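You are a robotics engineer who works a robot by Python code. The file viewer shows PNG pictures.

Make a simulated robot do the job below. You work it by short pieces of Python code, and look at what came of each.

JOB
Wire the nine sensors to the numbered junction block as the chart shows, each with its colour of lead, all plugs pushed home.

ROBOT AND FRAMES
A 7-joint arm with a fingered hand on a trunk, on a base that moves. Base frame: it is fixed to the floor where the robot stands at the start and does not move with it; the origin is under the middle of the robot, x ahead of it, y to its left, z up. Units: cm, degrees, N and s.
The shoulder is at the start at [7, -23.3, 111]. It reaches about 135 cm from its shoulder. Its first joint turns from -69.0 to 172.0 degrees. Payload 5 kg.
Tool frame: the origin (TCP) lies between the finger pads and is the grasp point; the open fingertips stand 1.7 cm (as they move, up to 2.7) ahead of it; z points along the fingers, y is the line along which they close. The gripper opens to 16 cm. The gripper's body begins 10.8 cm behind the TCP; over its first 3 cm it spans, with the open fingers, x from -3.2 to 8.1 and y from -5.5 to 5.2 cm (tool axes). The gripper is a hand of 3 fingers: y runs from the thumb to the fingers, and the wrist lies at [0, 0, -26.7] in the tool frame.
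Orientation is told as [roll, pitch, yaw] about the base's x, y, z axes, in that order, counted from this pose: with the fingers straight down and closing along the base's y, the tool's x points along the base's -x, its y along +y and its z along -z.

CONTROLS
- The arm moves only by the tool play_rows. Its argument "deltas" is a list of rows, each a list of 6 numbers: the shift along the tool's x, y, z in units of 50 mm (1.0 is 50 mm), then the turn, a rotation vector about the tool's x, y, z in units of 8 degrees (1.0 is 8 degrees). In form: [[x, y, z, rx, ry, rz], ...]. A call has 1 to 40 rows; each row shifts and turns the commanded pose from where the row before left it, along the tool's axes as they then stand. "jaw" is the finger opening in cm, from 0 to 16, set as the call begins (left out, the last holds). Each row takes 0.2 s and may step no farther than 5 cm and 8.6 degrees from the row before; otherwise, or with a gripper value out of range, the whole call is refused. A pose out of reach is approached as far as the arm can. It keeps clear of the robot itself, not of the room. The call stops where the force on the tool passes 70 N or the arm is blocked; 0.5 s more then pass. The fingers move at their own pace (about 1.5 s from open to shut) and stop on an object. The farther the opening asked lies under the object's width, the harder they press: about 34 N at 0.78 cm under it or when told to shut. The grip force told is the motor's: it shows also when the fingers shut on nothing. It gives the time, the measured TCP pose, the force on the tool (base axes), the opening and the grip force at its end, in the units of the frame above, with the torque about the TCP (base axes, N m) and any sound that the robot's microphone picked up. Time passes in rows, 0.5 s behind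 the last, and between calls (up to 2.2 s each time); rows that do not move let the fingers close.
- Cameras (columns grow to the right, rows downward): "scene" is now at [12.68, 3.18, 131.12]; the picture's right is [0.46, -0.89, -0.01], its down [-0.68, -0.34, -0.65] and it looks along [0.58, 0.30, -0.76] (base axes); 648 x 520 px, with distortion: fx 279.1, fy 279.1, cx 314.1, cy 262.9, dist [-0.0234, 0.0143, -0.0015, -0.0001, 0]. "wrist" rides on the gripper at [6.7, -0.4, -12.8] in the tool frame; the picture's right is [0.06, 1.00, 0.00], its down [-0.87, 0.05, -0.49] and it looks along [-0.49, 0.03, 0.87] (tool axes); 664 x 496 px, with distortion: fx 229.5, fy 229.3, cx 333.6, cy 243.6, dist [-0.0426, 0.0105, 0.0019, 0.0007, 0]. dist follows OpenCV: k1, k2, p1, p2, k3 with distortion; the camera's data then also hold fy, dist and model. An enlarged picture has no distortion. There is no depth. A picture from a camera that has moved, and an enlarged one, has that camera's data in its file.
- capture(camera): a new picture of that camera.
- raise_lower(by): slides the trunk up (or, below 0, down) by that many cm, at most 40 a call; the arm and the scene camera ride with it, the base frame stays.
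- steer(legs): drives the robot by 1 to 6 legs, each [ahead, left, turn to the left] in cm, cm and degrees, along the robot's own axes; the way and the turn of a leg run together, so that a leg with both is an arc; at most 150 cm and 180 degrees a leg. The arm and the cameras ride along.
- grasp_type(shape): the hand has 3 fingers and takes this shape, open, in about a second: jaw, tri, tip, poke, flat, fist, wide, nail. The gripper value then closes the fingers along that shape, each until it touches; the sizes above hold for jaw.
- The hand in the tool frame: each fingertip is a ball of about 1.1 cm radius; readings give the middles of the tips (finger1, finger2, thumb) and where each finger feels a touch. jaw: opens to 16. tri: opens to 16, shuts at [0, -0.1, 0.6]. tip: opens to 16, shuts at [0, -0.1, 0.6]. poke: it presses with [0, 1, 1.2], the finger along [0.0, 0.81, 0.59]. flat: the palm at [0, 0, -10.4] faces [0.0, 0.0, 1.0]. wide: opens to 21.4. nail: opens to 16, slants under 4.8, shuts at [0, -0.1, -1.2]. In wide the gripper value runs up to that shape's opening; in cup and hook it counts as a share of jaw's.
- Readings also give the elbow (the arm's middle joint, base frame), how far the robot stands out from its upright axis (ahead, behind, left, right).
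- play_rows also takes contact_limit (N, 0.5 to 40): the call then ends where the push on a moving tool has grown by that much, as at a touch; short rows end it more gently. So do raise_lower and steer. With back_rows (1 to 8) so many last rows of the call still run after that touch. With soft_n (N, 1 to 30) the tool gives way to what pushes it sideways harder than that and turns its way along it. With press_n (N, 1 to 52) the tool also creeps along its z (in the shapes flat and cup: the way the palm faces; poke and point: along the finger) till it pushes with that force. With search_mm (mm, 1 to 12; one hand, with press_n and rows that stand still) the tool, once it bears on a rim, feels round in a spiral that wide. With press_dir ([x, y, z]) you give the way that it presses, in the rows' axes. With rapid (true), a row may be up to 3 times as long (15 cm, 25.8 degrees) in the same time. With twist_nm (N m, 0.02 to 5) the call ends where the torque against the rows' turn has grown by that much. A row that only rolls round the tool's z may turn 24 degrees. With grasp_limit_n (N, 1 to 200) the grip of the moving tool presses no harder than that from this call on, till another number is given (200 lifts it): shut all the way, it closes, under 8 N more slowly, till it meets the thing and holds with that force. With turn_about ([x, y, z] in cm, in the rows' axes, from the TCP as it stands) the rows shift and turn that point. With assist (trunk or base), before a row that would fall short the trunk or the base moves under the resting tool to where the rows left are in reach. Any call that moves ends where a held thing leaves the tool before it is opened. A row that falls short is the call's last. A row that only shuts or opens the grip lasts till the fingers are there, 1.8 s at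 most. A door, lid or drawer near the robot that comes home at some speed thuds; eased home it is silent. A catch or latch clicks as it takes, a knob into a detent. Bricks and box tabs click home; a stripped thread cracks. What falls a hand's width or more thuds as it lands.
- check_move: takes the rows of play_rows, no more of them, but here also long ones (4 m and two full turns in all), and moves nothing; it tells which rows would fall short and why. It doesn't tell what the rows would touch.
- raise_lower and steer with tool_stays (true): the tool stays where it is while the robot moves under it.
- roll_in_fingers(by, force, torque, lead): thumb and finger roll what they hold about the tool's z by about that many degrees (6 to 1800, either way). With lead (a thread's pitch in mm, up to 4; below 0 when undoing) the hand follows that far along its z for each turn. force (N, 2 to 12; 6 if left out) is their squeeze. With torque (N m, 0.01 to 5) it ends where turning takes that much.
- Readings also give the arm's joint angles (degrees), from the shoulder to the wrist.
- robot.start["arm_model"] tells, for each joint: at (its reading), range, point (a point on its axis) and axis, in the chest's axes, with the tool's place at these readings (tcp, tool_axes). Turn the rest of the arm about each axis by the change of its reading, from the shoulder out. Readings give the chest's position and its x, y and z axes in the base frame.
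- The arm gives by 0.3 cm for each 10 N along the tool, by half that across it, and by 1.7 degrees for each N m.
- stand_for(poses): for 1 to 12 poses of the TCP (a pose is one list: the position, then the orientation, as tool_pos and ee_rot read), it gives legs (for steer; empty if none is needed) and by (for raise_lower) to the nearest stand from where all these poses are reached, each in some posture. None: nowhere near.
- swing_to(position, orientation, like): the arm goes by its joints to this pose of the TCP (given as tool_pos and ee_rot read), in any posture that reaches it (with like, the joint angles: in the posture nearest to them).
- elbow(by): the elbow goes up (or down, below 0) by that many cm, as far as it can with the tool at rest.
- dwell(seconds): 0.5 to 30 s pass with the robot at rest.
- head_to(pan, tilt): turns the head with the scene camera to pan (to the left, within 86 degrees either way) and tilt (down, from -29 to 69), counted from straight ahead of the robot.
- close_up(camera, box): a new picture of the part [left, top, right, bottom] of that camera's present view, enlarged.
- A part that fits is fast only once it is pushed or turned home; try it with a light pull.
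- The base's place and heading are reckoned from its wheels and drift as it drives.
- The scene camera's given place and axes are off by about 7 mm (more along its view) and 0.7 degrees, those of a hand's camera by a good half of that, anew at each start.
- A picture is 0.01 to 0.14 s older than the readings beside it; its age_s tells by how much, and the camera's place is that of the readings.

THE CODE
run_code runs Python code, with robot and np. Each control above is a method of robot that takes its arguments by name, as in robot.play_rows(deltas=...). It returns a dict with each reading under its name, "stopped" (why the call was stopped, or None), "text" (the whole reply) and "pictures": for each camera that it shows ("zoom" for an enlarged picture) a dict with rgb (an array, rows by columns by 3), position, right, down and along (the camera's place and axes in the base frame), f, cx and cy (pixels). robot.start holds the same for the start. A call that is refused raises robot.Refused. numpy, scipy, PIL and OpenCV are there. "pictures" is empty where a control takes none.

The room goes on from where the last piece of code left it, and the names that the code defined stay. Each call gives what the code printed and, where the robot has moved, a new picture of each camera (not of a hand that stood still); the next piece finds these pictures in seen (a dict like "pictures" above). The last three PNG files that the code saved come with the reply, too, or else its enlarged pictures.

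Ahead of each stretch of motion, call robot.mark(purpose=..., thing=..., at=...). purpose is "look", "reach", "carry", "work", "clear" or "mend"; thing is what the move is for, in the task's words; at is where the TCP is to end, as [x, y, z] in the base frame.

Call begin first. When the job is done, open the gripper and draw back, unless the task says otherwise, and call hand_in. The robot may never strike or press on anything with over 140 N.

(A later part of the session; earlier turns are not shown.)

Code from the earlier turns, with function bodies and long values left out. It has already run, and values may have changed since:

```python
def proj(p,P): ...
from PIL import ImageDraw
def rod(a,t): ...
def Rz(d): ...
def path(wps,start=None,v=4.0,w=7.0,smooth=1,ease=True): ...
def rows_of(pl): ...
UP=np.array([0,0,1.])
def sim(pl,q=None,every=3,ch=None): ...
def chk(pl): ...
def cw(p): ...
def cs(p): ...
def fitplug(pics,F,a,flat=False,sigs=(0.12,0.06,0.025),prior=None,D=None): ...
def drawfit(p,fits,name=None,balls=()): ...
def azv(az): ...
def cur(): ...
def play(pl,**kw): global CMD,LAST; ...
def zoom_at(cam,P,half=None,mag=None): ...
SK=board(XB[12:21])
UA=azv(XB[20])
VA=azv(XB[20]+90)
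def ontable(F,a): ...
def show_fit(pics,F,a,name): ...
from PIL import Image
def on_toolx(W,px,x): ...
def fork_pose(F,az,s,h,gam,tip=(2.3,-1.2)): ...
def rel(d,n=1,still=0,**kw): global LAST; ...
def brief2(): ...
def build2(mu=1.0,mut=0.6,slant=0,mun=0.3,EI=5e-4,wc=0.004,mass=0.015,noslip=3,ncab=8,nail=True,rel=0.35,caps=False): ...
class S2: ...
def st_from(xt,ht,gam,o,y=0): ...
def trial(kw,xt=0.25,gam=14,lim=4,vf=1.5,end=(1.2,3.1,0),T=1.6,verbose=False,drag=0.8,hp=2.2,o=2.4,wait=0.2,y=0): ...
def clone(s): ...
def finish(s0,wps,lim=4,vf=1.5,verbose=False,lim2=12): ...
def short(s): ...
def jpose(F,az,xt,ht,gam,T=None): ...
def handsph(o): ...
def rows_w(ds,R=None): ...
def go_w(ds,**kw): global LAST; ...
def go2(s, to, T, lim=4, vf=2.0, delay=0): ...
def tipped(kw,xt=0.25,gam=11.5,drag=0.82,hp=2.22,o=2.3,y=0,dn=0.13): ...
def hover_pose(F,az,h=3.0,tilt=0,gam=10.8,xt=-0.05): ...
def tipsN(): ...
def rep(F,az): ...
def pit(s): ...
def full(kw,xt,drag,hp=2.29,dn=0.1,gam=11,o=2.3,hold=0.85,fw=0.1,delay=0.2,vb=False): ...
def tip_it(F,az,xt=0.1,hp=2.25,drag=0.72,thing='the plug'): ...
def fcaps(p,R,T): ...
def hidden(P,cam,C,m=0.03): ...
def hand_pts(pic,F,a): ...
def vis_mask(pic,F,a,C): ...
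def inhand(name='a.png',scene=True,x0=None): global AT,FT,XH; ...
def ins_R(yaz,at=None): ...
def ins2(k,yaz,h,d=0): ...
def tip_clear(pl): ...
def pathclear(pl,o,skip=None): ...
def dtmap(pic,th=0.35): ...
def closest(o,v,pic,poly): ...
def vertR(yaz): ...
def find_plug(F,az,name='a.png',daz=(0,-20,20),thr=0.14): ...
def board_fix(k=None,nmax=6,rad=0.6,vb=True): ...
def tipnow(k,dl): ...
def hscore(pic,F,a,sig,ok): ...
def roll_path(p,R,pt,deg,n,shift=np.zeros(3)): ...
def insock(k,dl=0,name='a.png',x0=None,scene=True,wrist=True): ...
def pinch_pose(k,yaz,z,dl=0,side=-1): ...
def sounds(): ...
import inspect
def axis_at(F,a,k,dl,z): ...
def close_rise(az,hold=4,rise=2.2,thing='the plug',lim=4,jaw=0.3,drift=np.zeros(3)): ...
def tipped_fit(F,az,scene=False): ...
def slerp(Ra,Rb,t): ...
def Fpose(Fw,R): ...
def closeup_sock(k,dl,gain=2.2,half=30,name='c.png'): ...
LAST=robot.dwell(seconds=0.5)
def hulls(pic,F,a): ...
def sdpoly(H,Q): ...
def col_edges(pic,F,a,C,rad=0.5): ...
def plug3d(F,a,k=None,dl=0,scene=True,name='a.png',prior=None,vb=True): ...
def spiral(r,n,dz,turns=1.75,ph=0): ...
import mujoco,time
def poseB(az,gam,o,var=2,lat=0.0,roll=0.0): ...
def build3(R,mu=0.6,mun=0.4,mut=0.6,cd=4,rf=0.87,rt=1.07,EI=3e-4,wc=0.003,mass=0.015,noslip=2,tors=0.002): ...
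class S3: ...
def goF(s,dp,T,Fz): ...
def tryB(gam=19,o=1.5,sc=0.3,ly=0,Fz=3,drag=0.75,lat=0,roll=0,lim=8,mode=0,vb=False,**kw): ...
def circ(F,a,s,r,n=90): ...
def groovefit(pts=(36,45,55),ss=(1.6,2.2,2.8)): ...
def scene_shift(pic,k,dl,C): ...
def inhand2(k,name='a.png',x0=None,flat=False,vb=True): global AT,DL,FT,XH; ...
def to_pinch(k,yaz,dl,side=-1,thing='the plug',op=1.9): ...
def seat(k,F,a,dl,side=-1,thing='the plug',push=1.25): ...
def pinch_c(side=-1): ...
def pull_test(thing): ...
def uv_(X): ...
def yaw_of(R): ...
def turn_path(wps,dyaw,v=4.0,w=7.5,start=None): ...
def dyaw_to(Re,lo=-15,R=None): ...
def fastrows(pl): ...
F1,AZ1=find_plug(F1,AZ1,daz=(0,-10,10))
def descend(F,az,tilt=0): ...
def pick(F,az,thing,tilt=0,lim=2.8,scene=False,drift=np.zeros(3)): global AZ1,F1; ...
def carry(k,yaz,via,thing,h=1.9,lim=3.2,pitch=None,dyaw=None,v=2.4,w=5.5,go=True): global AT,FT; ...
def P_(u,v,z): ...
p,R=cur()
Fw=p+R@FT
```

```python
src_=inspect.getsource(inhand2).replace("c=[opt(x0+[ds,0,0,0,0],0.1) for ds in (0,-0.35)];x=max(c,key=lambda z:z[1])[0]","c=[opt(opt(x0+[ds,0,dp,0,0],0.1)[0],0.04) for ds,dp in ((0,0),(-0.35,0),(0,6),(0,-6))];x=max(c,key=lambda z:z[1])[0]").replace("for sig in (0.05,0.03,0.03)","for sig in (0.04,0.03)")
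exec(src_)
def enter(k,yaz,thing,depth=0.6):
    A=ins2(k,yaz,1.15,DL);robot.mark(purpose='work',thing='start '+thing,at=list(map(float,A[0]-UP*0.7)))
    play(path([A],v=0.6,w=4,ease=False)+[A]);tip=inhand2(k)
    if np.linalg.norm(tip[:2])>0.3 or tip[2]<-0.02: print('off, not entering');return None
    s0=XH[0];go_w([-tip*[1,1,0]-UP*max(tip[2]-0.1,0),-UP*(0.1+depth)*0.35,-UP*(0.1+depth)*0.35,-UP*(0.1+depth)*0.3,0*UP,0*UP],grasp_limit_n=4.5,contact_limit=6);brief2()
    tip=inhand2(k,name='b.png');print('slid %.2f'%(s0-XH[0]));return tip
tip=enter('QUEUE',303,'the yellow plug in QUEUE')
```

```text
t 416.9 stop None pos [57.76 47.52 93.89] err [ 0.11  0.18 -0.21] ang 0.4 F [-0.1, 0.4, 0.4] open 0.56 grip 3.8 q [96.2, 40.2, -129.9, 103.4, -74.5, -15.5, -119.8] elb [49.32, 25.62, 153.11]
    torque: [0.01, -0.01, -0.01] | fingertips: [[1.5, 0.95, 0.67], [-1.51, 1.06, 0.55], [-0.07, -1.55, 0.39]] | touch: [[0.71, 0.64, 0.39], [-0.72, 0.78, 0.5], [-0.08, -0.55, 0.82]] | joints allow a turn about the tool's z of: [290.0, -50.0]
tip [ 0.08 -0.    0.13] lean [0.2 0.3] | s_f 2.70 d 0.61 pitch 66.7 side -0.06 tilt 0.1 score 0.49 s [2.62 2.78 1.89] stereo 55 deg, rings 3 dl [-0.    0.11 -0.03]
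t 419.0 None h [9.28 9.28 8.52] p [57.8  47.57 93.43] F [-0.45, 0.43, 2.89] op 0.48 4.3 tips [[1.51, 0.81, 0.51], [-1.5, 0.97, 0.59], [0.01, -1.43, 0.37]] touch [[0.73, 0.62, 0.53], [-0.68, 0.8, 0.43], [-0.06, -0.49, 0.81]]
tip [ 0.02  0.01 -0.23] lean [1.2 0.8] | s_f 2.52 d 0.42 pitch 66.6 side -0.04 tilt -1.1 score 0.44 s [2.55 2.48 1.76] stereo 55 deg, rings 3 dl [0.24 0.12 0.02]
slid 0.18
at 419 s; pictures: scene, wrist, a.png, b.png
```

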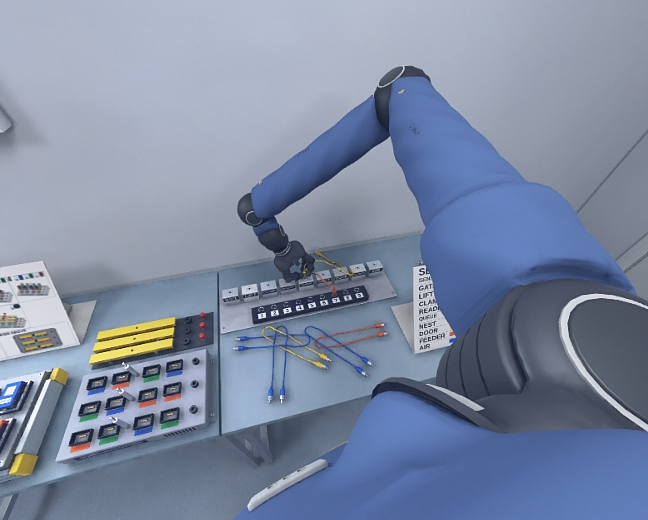

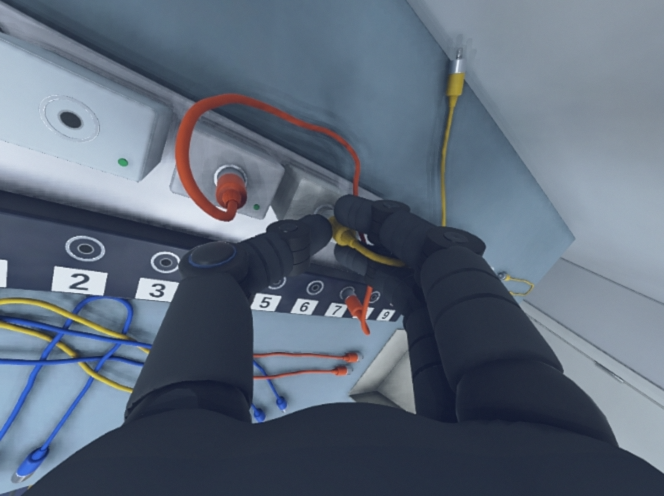

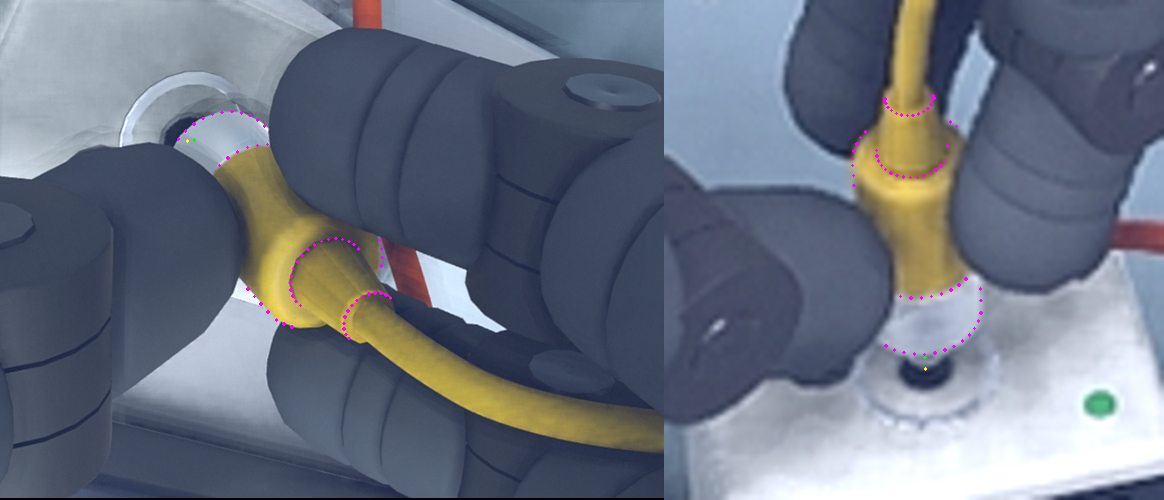

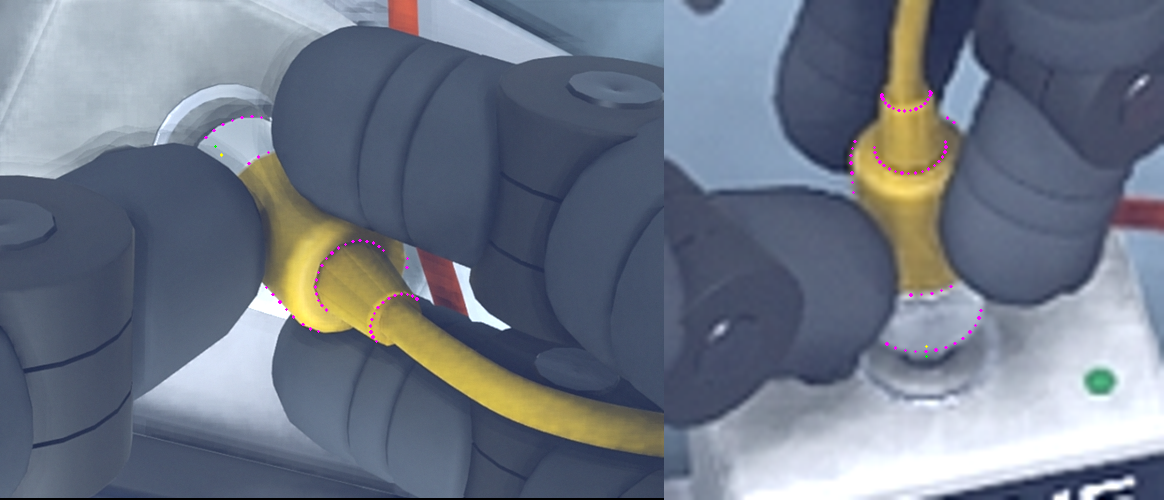

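```python
s0=XH[0];go_w([-UP*0.25,-UP*0.2,0*UP,0*UP],grasp_limit_n=5.2);brief2();tip=inhand2('QUEUE');print('slid %.2f'%(s0-XH[0]))
```

```text
t 420.2 None h [8.7  8.81 8.15] p [57.75 47.52 92.91] F [-0.11, 0.71, 2.02] op 0.21 5.4 tips [[1.5, 0.56, 0.47], [-1.49, 0.88, 0.51], [-0.01, -1.22, 0.31]] touch [[0.66, 0.8, 0.42], [-0.68, 0.92, 0.6], [-0.11, -0.27, 0.82]]
tip [ 0.15 -0.24 -0.8 ] lean [0.4 1.4] | s_f 2.56 d 0.00 pitch 67.5 side -0.04 tilt -0.7 score 0.16 s [2.54 2.59 1.99] stereo 55 deg, rings 3 dl [0.24 0.09 0.02]
slid -0.05
at 420 s; pictures: scene, wrist, a.png
```

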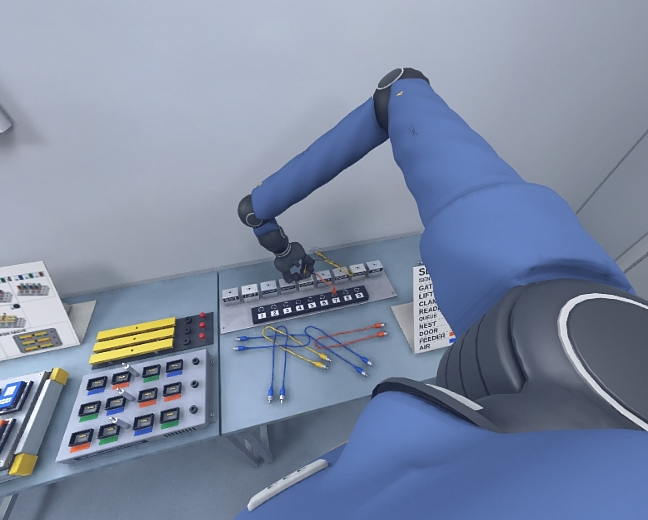

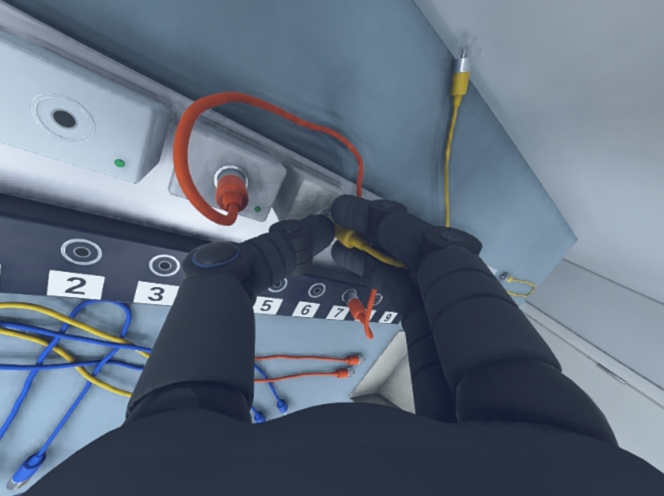

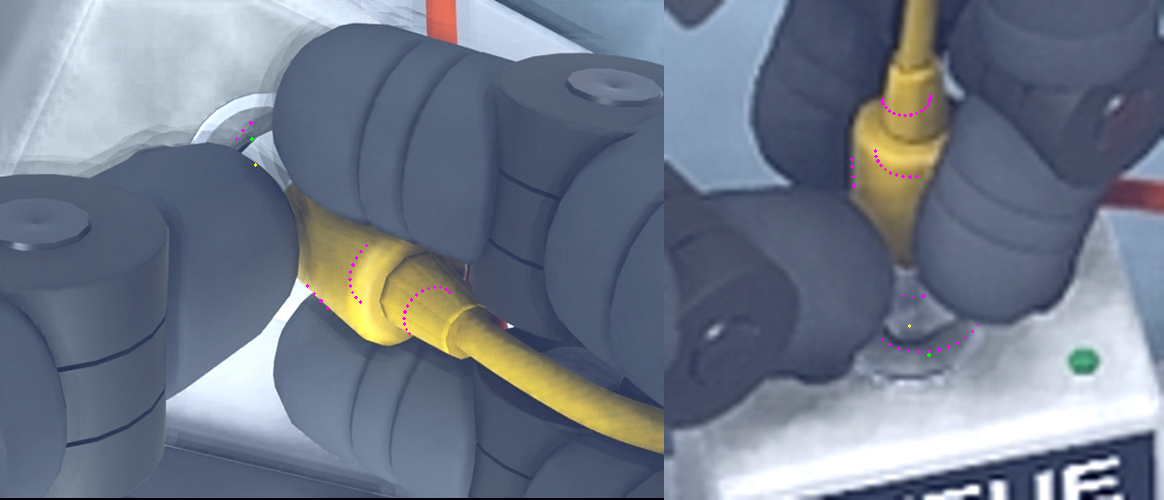

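```python
tip=inhand2('QUEUE',x0=[2.05,0.05,62,0,0])
```

```text
tip [ 0.    0.01 -0.27] lean [ 3.5 -3.1] | s_f 2.04 d -0.00 pitch 62.1 side -0.03 tilt -0.8 score 0.36 s [2.01 2.08 1.29] stereo 56 deg, rings 3 dl [0.24 0.09 0.02]
at 420 s; pictures: a.png
```

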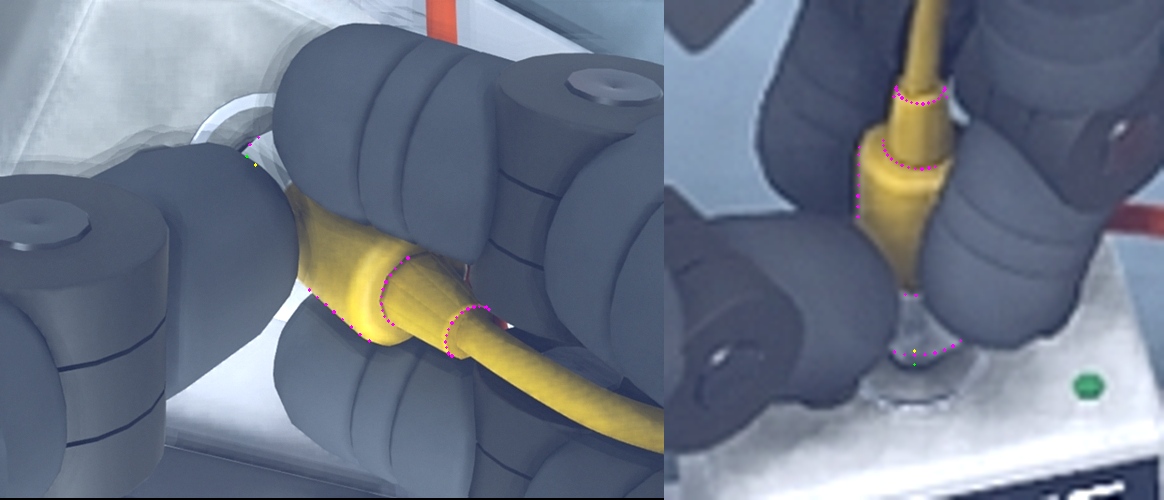

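```python
def twist_path(k,dl,deg,dz,n,shift=np.zeros(3)):
    p,R=cur();S=SK[k]+dl;return [(S+Rz(deg*t)@(p-S)-UP*dz*t+shift*t,Rz(deg*t)@R) for t in np.linspace(0,1,n+1)]
pl=twist_path('QUEUE',DL,30,0.28,5,shift=-azv(318)*0.1);print(pathclear(pl,0.2));chk(pl)
s0=XH[0];play(pl+[pl[-1]]*2);brief2();tip=inhand2('QUEUE');print('slid %.2f'%(s0-XH[0]))
```

```text
{'table': 6.51, 'wall': 11.94, 'sens': 0.49, 'block': 5.71, 'chart': 31.97, 'plugs': 1.46}
every row is in reach
fingertips at the last pose, as now bent (base frame): [[58.5, 48.3, 92.3], [57.3, 45.6, 92.4], [56.3, 47.8, 91.8]]
t 422.2 stop stopped in row 7: the held thing left the tool; the commanded pose is now the measured one pos [57.17 47.32 92.56] err [-0.25 -0.06 -0.07] ang 0.3 F [-0.7, -0.6, 1.0] open 0.0 grip 5.2 q [94.3, 46.2, -128.9, 110.2, -67.8, -29.5, -149.1] elb [48.39, 19.94, 150.94]
    mean force: [0.07, 0.75, 1.33] | torque: [0.0, -0.04, -0.04] | fingertips: [[1.52, 0.41, 0.44], [-1.54, 0.43, 0.51], [-0.03, -1.0, 0.42]] | touch: [-, [-0.84, 0.83, 0.39], -] | joints allow a turn about the tool's z of: [320.0, -20.0] | stopped in row 7: the held thing left the tool; the commanded pose is now the measured one
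t 422.2 stopped in row 7: the held thing left the tool; the commanded pose is now the measured one h [8.3  8.28 7.77] p [57.17 47.32 92.56] F [0.07, 0.75, 1.33] op 0.0 5.2 tips [[1.52, 0.41, 0.44], [-1.54, 0.43, 0.51], [-0.03, -1.0, 0.42]] touch [None, [-0.84, 0.83, 0.39], None]
tip [-0.52  0.45 -0.75] lean [ 7.8 -5.2] | s_f 2.12 d -0.02 pitch 57.1 side 0.01 tilt 1.8 score 0.14 s [2.1  2.14 1.4 ] stereo 42 deg, rings 3 dl [ 0.04  0.03 -0.01]
slid -0.08
at 422 s; pictures: scene, wrist, a.png
```

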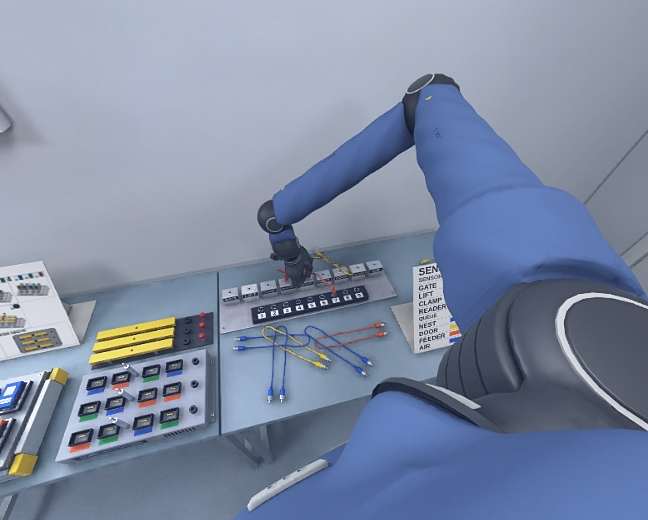

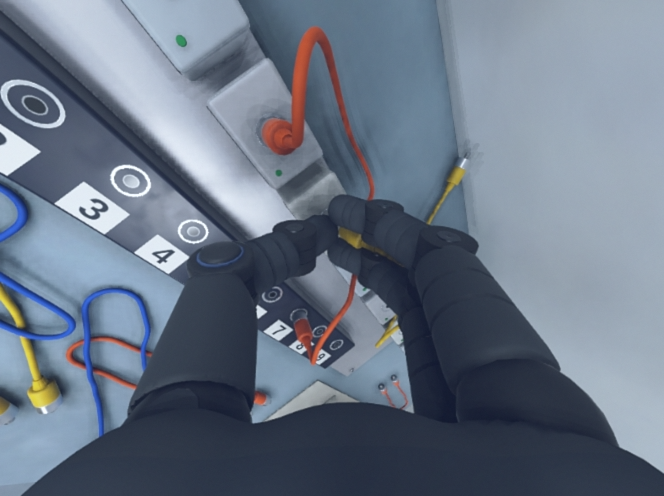

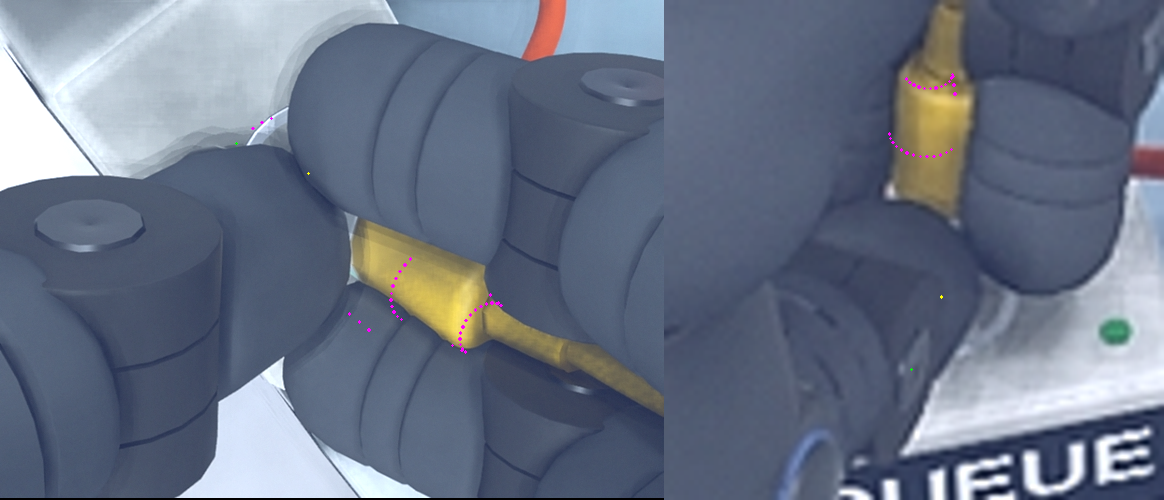

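```python
dl,do=board_fix('QUEUE',vb=False)
def lean_uv(deg,az): return [np.degrees(np.arctan(np.tan(np.radians(deg))*(azv(az)@UA))),np.degrees(np.arctan(np.tan(np.radians(deg))*(azv(az)@VA)))]
F,a,x=insock('QUEUE',dl,x0=[[g]+lean_uv(d,333)+[0,0] for d in (12,20,28) for g in (0.45,0.75)])
p,R=cur();T=np.array(LAST['fingertips']);Ft=R.T@(F-p);at=R.T@a;print(Ft,at,-(T-Ft)@at,np.linalg.norm(np.cross(T-Ft,at),axis=1))
```

```text
in QUEUE : gap 0.98 lean u 1.6 v -5.1 off -0.02 -0.02 score 0.11 scene shift [-0.03 -0.04  0.01]
[-0.17  0.15  1.78] [ 0.07 -0.46  0.88] [1.19 1.35 0.66] [1.82 1.32 1.66]
at 422 s; pictures: a.png
```

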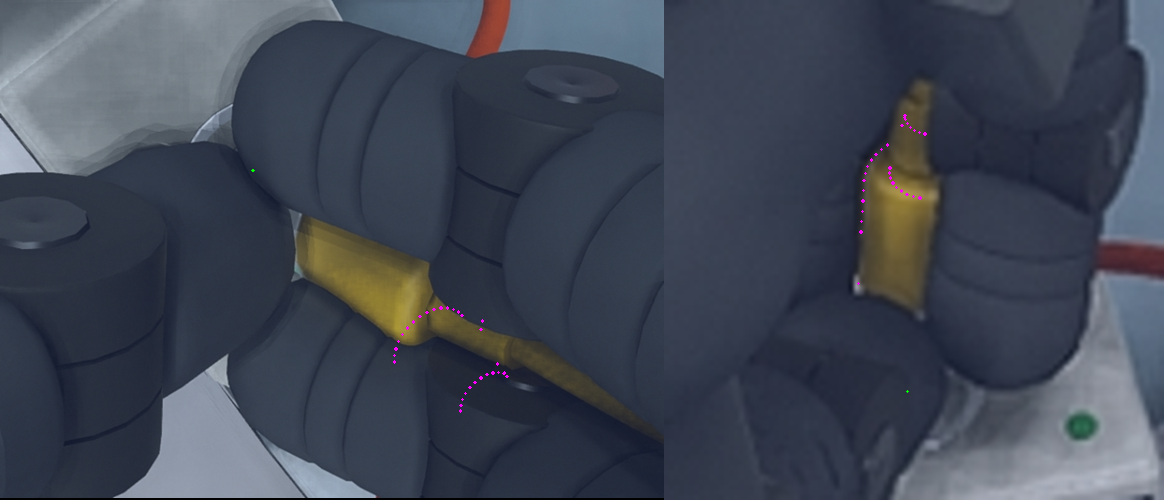

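```python
S=SK['QUEUE']+dl;pw=cw(zoom_at('wrist',[S,S+UP*4],mag=6));p,R=cur();T=np.array(LAST['fingertips']);C=fcaps(p,R,T)
res=[]
for pt in (10,22,34):
  for dz in (0,0.5):
    at=np.array([0,-np.cos(np.radians(pt)),np.sin(np.radians(pt))]);e=on_toolx(pw,(508,350),-0.0+0*dz)+np.array([0,0,0]);Ft=e+at*4+np.array([0,0,dz])
    res.append(fitplug([pw],p+R@Ft,R@at,sigs=(0.1,0.05,0.03),prior=lambda F,a:3*((R.T@(F-p))[0])**2+10*((R.T@a)[0])**2))
res.sort(key=lambda r:-r[2]);print(e,on_toolx(pw,(418,290),0),R.T@(S-p))
for F_,a_,sc in res[:3]: print(round(sc,3),np.round(R.T@(F_-p),2),'pitch',round(np.degrees(np.arcsin((R.T@a_)[2])),1),'world lean',round(np.degrees(np.arccos(-a_[2]))),'tip',np.round(F_+a_*0.95-S,2))
drawfit(pw,[res[0][:2]],'a.png')
pz=cs(zoom_at('scene',[S]));u,v=proj(pz,S)[0].astype(int);Image.fromarray(np.clip(255*(pz['rgb']/255*1.5)**0.8,0,255).astype(np.uint8)).crop((u-120,v-150,u+200,v+90)).resize((960,720),Image.BICUBIC).save('b.png')
```

```text
[ 0.    2.18 -1.54] [ 0.    1.42 -0.39] [-0.07 -0.32  2.64]
0.072 [ 0.   -0.73  0.04] pitch 34.6 world lean 32 tip [-1.67  0.95  1.41]
0.072 [ 0.   -0.73  0.04] pitch 34.5 world lean 32 tip [-1.67  0.95  1.41]
0.072 [ 0.   -0.73  0.04] pitch 34.5 world lean 32 tip [-1.67  0.95  1.41]
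at 422 s; pictures: a.png, b.png
```

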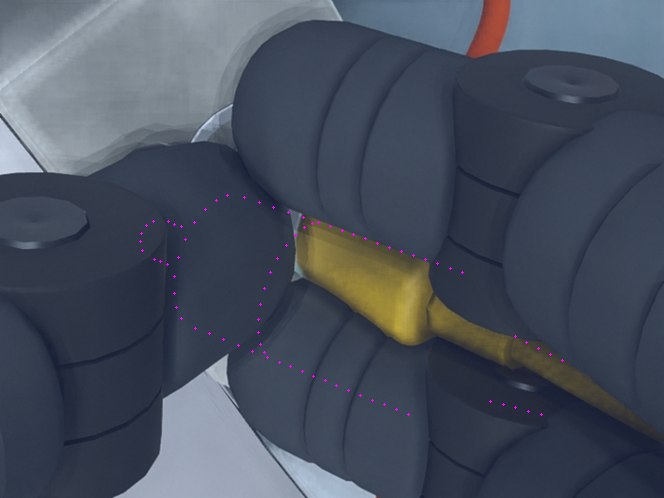

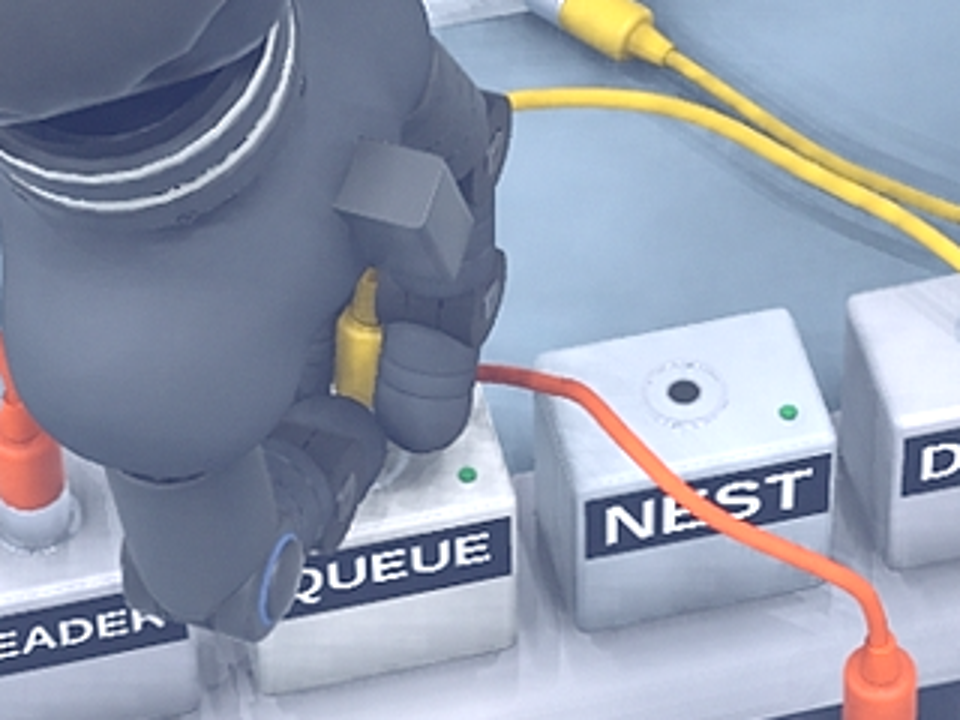

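```python
tip=inhand2('QUEUE',x0=[1.5,-0.35,54,0,0])
```

```text
tip [-1.2   0.74 -0.31] lean [ 21.4 -10.4] | s_f 1.91 d 0.03 pitch 41.9 side 0.04 tilt 0.2 score 0.06 s [1.92 1.9  0.89] stereo 43 deg, rings 3 dl [ 0.04  0.03 -0.01]
at 422 s; pictures: a.png
```

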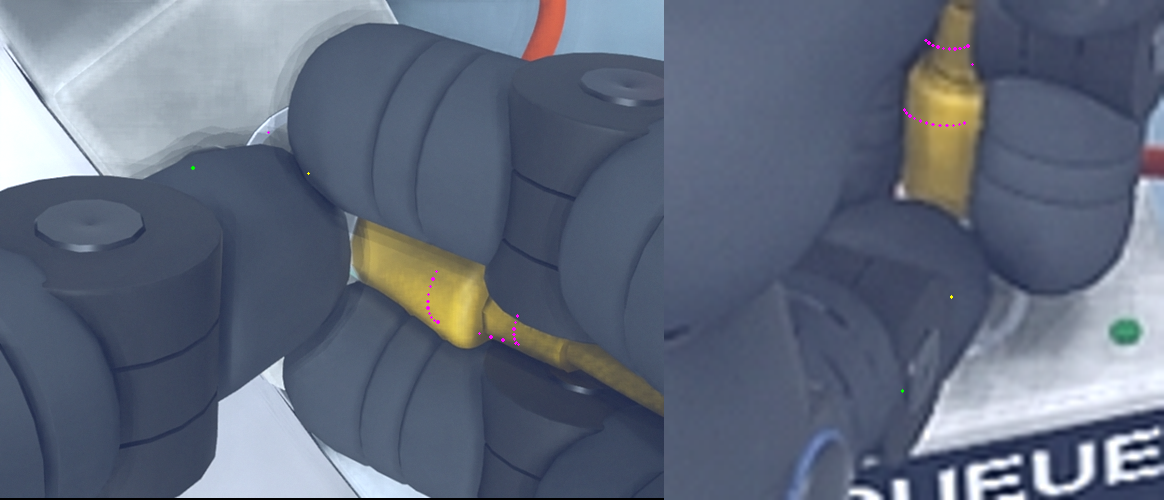

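```python
def overlay(k,dl,hyp,name='a.png'):
    p,R=cur();C=fcaps(p,R,np.array(LAST['fingertips']));S=SK[k]+dl;pw=cw(zoom_at('wrist',[S,S+UP*4,S+UP*4+R[:,1]*2],mag=6));ps=cs(zoom_at('scene',[S+UP*2]));sh,_=scene_shift(ps,k,dl,C)
    g=lambda pc:Image.fromarray(np.clip(255*(pc['rgb']/255*1.7)**0.8,0,255).astype(np.uint8))
    I=g(pw).resize((996,747),Image.BICUBIC);u,v=proj(ps,S+UP*2.5)[0].astype(int);J=g(ps).crop((u-35,v-53,u+35,v+53)).resize((490,742),Image.BICUBIC)
    for (F,a),c in zip(hyp,((255,0,255),(0,255,255),(255,0,0))):
        P=np.concatenate([circ(F,a,s_,r,36) for s_,r in ((1.08,0.745),(3.0,0.44),(4.0,0.3))])
        for im,U in ((I,(proj(pw,P)+0.5)*1.5-0.5),(J,(proj(ps,P+sh)-[u-35,v-53]+0.5)*7-0.5)):
            D=ImageDraw.Draw(im)
            for x,y in U: D.ellipse([x-1.2,y-1.2,x+1.2,y+1.2],fill=c)
    O=Image.new('RGB',(1486,747));O.paste(I,(0,0));O.paste(J,(996,0));O.save(name)
def standing(k,dl,deg,az,gap):
    a=-UP*np.cos(np.radians(deg))-azv(az)*np.sin(np.radians(deg));return SK[k]+dl-UP*0.15-a*(gap+0.15),a
overlay('QUEUE',DL,[standing('QUEUE',DL,d,333,0.72) for d in (12,18,24)])
```

```text
at 422 s; pictures: a.png
```

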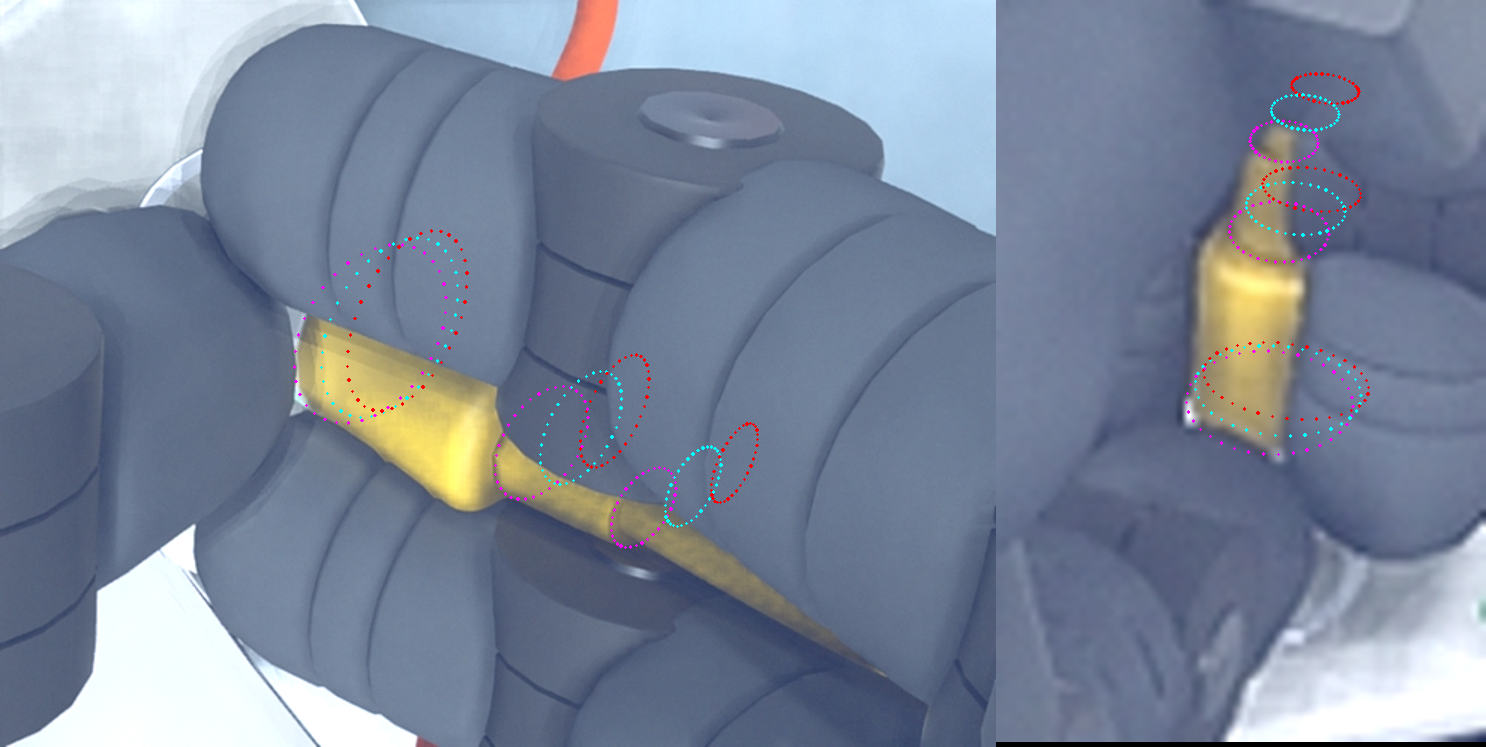

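```python
F,a=standing('QUEUE',DL,12,333,0.72);p,R=cur();c=p+R@np.array([0,0.6,0.3])
pl=roll_path(p,R,c,3,3,shift=a*0.5-azv(333)*0.1);print(pathclear(pl,0.0),[(q+Q_@np.array([0,-1,0.42]))[2]-90.01 for q,Q_ in pl])
play(pl+[pl[-1]]*2,contact_limit=8);brief2();DL=board_fix('QUEUE',vb=False)[0]
overlay('QUEUE',DL,[standing('QUEUE',DL,d,333,g) for d,g in ((10,0.72),(10,0.45))])
```

```text
{'table': 6.07, 'wall': 13.81, 'sens': 0.05, 'block': 5.16, 'chart': 31.88, 'plugs': 3.64} [np.float64(1.7609355583958717), np.float64(1.622781174015671), np.float64(1.4848475646952295), np.float64(1.3471270874756556)]
t 423.5 stop None pos [57.05 47.46 92.13] err [0.06 0.05 0.03] ang 0.1 F [-0.1, 0.4, 1.2] open 0.0 grip 4.9 q [94.2, 47.3, -128.2, 109.5, -66.2, -26.9, -151.7] elb [48.3, 18.86, 150.97]
    mean force: [-1.24, -0.94, 1.89] | torque: [-0.05, -0.01, 0.02] | fingertips: [[1.52, 0.41, 0.44], [-1.56, 0.43, 0.57], [-0.03, -1.0, 0.42]] | touch: [-, [-0.79, 0.81, 0.41], -] | joints allow a turn about the tool's z of: [330.0, -20.0]
t 423.5 None h [7.8  7.72 7.34] p [57.09 47.46 92.09] F [-1.24, -0.94, 1.89] op 0.0 4.9 tips [[1.52, 0.41, 0.44], [-1.56, 0.43, 0.57], [-0.03, -1.0, 0.42]] touch [None, [-0.79, 0.81, 0.41], None]
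at 424 s; pictures: scene, wrist, a.png
```

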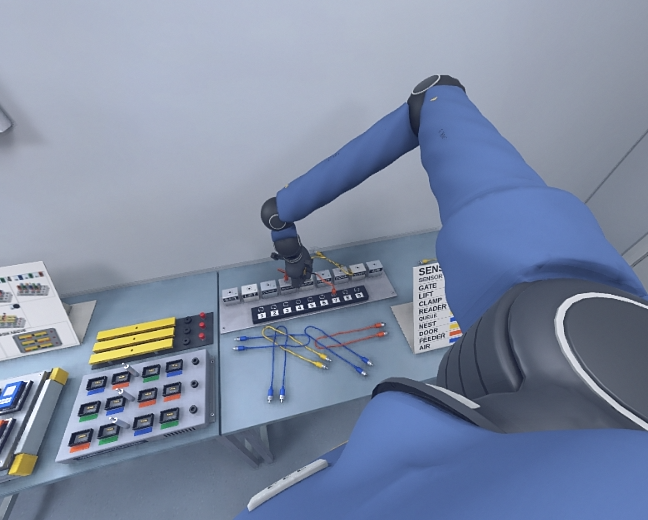

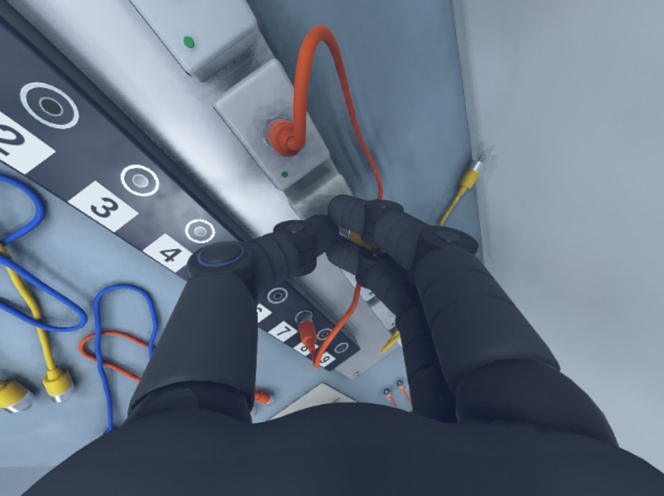

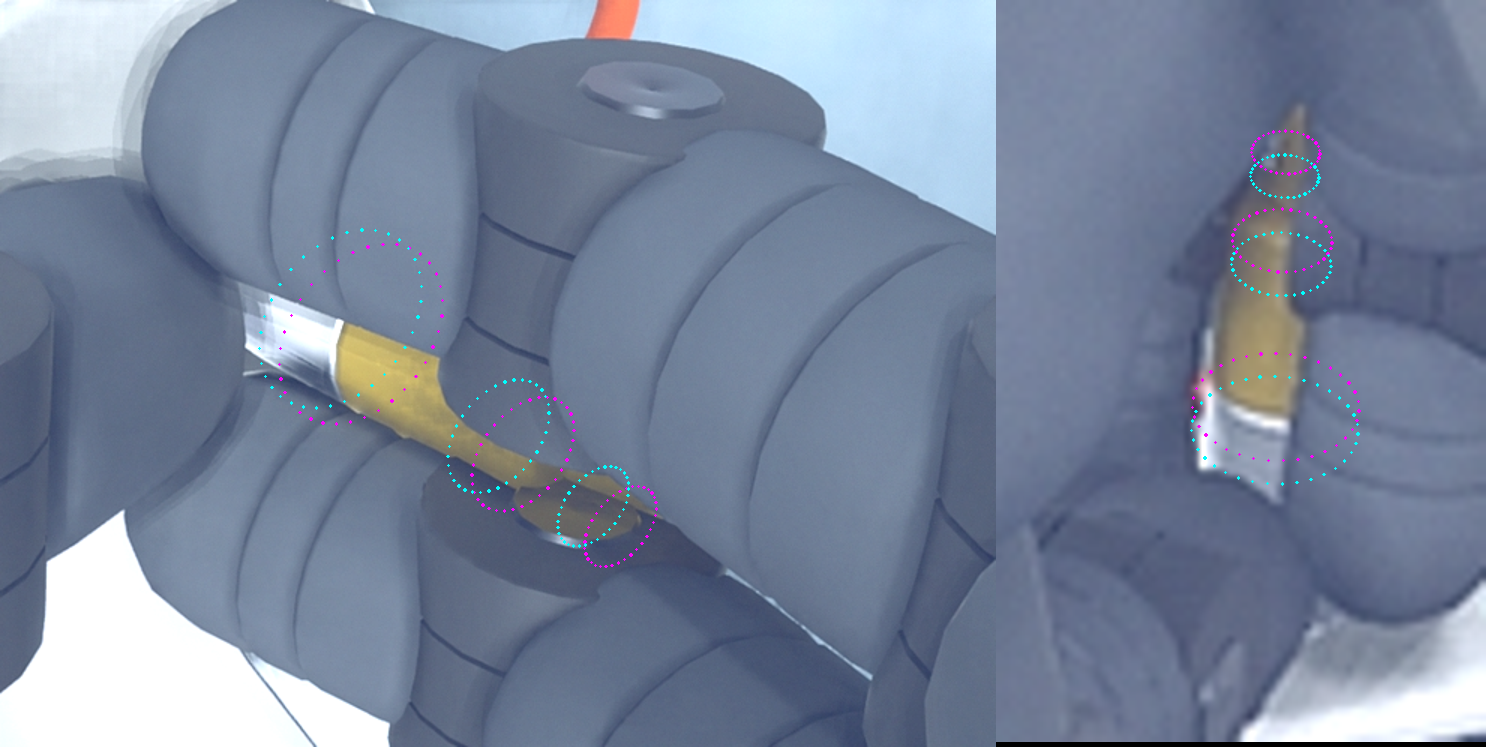

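```python
def build4(mu=0.4,kx=5500,cd=4,EI=3e-4,noslip=2,mus=0.35,rh=0.25):
    def finger(n,x,sg,r,nw,ny,nz,sl,z0):
        sl=np.radians(sl);d=np.array([0,-sg*np.sin(sl),np.cos(sl)]);j=-d*0.0255;c=np.array([0,-sg*ny,nz])/100-d*0.006;k=j+np.array([0,sg*0.02,-0.038])
        return f'''<body name="{n}" pos="{x/100} 0 {z0/100}" gravcomp="1"><joint name="{n}" type="slide" axis="0 {sg} 0" damping="60" armature="0.1"/><joint type="slide" axis="0 0 1" stiffness="4000" damping="40" armature="0.1"/><joint type="slide" axis="1 0 0" stiffness="{kx}" damping="40" armature="0.1"/><inertial pos="0 0 0" mass="0.03" diaginertia="1e-5 1e-5 1e-5"/>
<geom name="{n}" type="capsule" fromto="0 0 0 0 {j[1]} {j[2]}" size="{r/100}" friction="{mu} 0.001 0.0001" condim="{cd}" priority="1" solref="0.004 1" solimp="0.95 0.99 0.001" contype="2" conaffinity="5"/>
<geom type="capsule" fromto="0 {k[1]} {k[2]} 0 {j[1]} {j[2]}" size="{r/100}" friction="{mu}" priority="1" contype="2" conaffinity="5"/>
<geom name="{n}n" type="box" pos="0 {c[1]} {c[2]}" xyaxes="1 0 0 0 {d[1]} {d[2]}" size="{nw/100} 0.006 0.0005" friction="0.3" priority="2" contype="2" conaffinity="5"/></body>'''
    w=''
    for i in range(12):
        t=i*np.pi/6;c,s=np.cos(t),np.sin(t);r=rh/100
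        w+=f'<geom type="box" pos="{c*(r+0.005)} {s*(r+0.005)} -0.0068" xyaxes="{c} {s} 0 {-s} {c} 0" size="0.005 0.003 0.006" friction="{mus}" priority="3" contype="8" conaffinity="8"/><geom type="box" pos="{c*(r+0.0004+0.00071)} {s*(r+0.0004+0.00071)} {-0.0004-0.00071}" xyaxes="{c*0.707} {s*0.707} 0.707 {-s} {c} 0" size="0.00057 0.002 0.001" friction="{mus}" priority="3" contype="8" conaffinity="8"/><geom type="box" pos="{c*(r+0.0108)} {s*(r+0.0108)} -0.003" xyaxes="{c} {s} 0 {-s} {c} 0" size="0.01 0.006 0.003" friction="{mus}" priority="3" contype="8" conaffinity="8"/>'
    return mujoco.MjModel.from_xml_string(f'''<mujoco><option timestep="0.0005" cone="elliptic" impratio="10" noslip_iterations="{noslip}" integrator="implicitfast" tolerance="1e-7"/><default><geom solref="0.002 1" solimp="0.95 0.99 0.0005"/></default><worldbody>
<geom name="top" type="plane" size="1 1 1" friction="0.5" contype="1" conaffinity="6"/>{w}
<body name="pl" pos="0 0 -0.002" gravcomp="1"><joint name="pl" type="slide" axis="0 0 -1" frictionloss="2" armature="0.05" damping="5" solreffriction="0.002 1" solimpfriction="0.99 0.999 0.001"/><geom type="box" pos="0 0 -0.005" size="0.004 0.004 0.005" mass="0.01" condim="1" priority="4" contype="16" conaffinity="0"/></body>
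<body name="plug" pos="0 0 0.02"><freejoint name="pj"/><geom name="body" type="cylinder" fromto="0 0 0 0 0 0.03" size="0.00745" mass="0.03" contype="4" conaffinity="3"/>
<geom name="pin" type="capsule" fromto="0 0 0 0 0 -0.0073" size="0.0022" mass="0.001" contype="8" conaffinity="24"/><geom name="rel" type="capsule" fromto="0 0 0.03 0 0 0.037" size="0.0035" mass="0.0003" contype="4" conaffinity="3"/></body>
<body name="hand" gravcomp="1"><joint name="hx" type="slide" axis="1 0 0" damping="250" armature="2"/><joint name="hy" type="slide" axis="0 1 0" damping="250" armature="2"/><joint name="hz" type="slide" axis="0 0 1" damping="180" armature="2"/><joint name="r1" type="hinge" axis="0 1 0" damping="2" armature="0.02"/><joint name="r2" type="hinge" axis="1 0 0" damping="2" armature="0.02"/><inertial pos="0 0 0" mass="0.5" diaginertia="0.001 0.001 0.001"/>
<body name="tool" xyaxes="-1 0 0 0 1 0" gravcomp="1">{finger('f1',1.5,1,0.85,0.58,0.22,1.16,50,0.58)}{finger('f2',-1.5,1,0.85,0.58,0.22,1.16,50,0.58)}{finger('th',0,-1,1.08,0.75,-0.27,1.3,25,0.42)}</body></body>
</worldbody><actuator><position joint="hx" kp="5000"/><position joint="hy" kp="5000"/><position joint="hz" kp="3000"/><position joint="r1" kp="60"/><position joint="r2" kp="60"/><position joint="f1" kp="4000"/><position joint="f2" kp="4000"/><position joint="th" kp="8000"/></actuator></mujoco>''')
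RT0=np.diag([-1.,1,-1])
class S4:
    def __init__(s,sf=2.6,pitch=67,mode=0,yl=1,**kw):
        s.m=build4(**kw);s.d=mujoco.MjData(s.m);s.b=s.m.body('plug').id;s.ids=[s.m.body(k).id for k in ('f1','f2','th')];s.mode=mode;s.yl=yl
        s.j=[s.m.jnt_qposadr[s.m.joint(k).id] for k in ('hx','hy','hz','r1','r2','f1','f2','th')];s.jp=s.m.joint('pl').id
        s.r=np.array([0,90.-pitch]);t=np.radians(pitch);yf=0.95;fm=np.array([0,yf,0.58]);at=np.array([0,-np.cos(t),np.sin(t)]);FT_=fm+np.array([0,-np.sin(t),-np.cos(t)])*0.56+at*sf
        yt=(1.83+(np.array([0,0,0.42])-fm)@np.array([0,np.sin(t),np.cos(t)])+0.56)/np.sin(t);s.f=np.array([yf,yf,yt]);s.p=np.array([0,0,1.0])-s.R()@FT_
        a=s.m.jnt_qposadr[s.m.joint('pj').id];s.d.qpos[a:a+3]=[0,0,0.01];s.d.qpos[s.j]=s.c();s.m.opt.gravity[2]=0;s.go([0,0,0],0.25,3);s.m.opt.gravity[2]=-5
    def R(s): return rod([0,1.,0],np.radians(s.r[0]))@rod([1.,0,0],np.radians(s.r[1]))@RT0
    def c(s): return np.r_[s.p/100,np.radians(s.r),s.f/100]
    def go(s,dp,T,lim,dr=(0,0),pv=None):
        n=int(T/0.005);dp=np.array(dp,float)/n;dr=np.array(dr,float)/n
        for i in range(n):
            if pv is not None: w=s.p+s.R()@pv
            s.r=s.r+dr;s.p=(w-s.R()@pv if pv is not None else s.p)+dp
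            F=np.array([4000,4000,8000])*(s.d.qpos[s.j[5:]]-s.f/100);L=lim*np.array([0.5,0.5,1])
            st=np.clip((L-F)/L*1.5,-0.6*s.yl,1)*1.0*0.005
            if s.mode==1: st[:]=np.clip((lim-F[2])/lim*1.5,-0.6*s.yl,1)*0.004
            s.f=np.maximum(s.f-st,[-0.22,-0.22,0.7])
            dep=0.2+s.d.qpos[s.m.jnt_qposadr[s.jp]]*100;s.m.dof_frictionloss[s.m.jnt_dofadr[s.jp]]=np.interp(dep,[0.2,0.27,0.45,0.75,0.87,0.9],[2.4,3.5,5.2,9,13,60])
            s.d.ctrl[:]=s.c();mujoco.mj_step(s.m,s.d,10)
    def plug(s): M=s.d.xmat[s.b].reshape(3,3);return s.d.xpos[s.b]*100,-M[:,2]
    def info(s):
        F,a=s.plug();T=s.d.xpos[s.ids]*100;tip=F+a*0.95
        return 'tip %s lean %s s %s y %s F %s'%(np.round(tip,2),np.round(-np.degrees(a[:2])),np.round(-(T-F)@a,1),np.round(s.d.qpos[s.j[5:]]*100,2),np.round(-s.d.actuator_force[:3],1))
t0=time.time()
for mode in (0,1):
    s=S4(2.7,67,mode);print(s.info());s.go([0,0,-0.65],0.8,4.5);print(s.info());s.go([0,0,-0.45],0.6,5.2);s.go([0,0,0],0.4,5.2);print(s.info())
print(time.time()-t0)
```

```text
tip [-0.    0.73  0.12] lean [  0. -12.] s [2.6 2.6 2.3] y [0.83 0.83 1.44] F [0. 0. 0.]
tip [-0.    0.86  0.  ] lean [  0. -11.] s [2.2 2.2 2. ] y [0.65 0.65 1.19] F [ 0.  -1.2  5.2]
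tip [-0.    2.15  0.25] lean [  0. -30.] s [2.  2.  2.3] y [0.3  0.3  0.78] F [-0.  -0.  -0.2]
tip [0.   0.69 0.11] lean [ -0. -11.] s [2.6 2.6 2.3] y [0.83 0.83 1.46] F [-0.  0. -0.]
tip [-0.    0.82  0.  ] lean [  0. -11.] s [2.2 2.2 2. ] y [0.61 0.61 1.23] F [ 0.  -1.2  5.2]
tip [-0.    1.96  0.17] lean [  0. -29.] s [1.9 1.9 2.2] y [0.26 0.26 0.89] F [-0.  -0.  -0.2]
2.2331671714782715
at 424 s; pictures: none, as the robot has not moved
```

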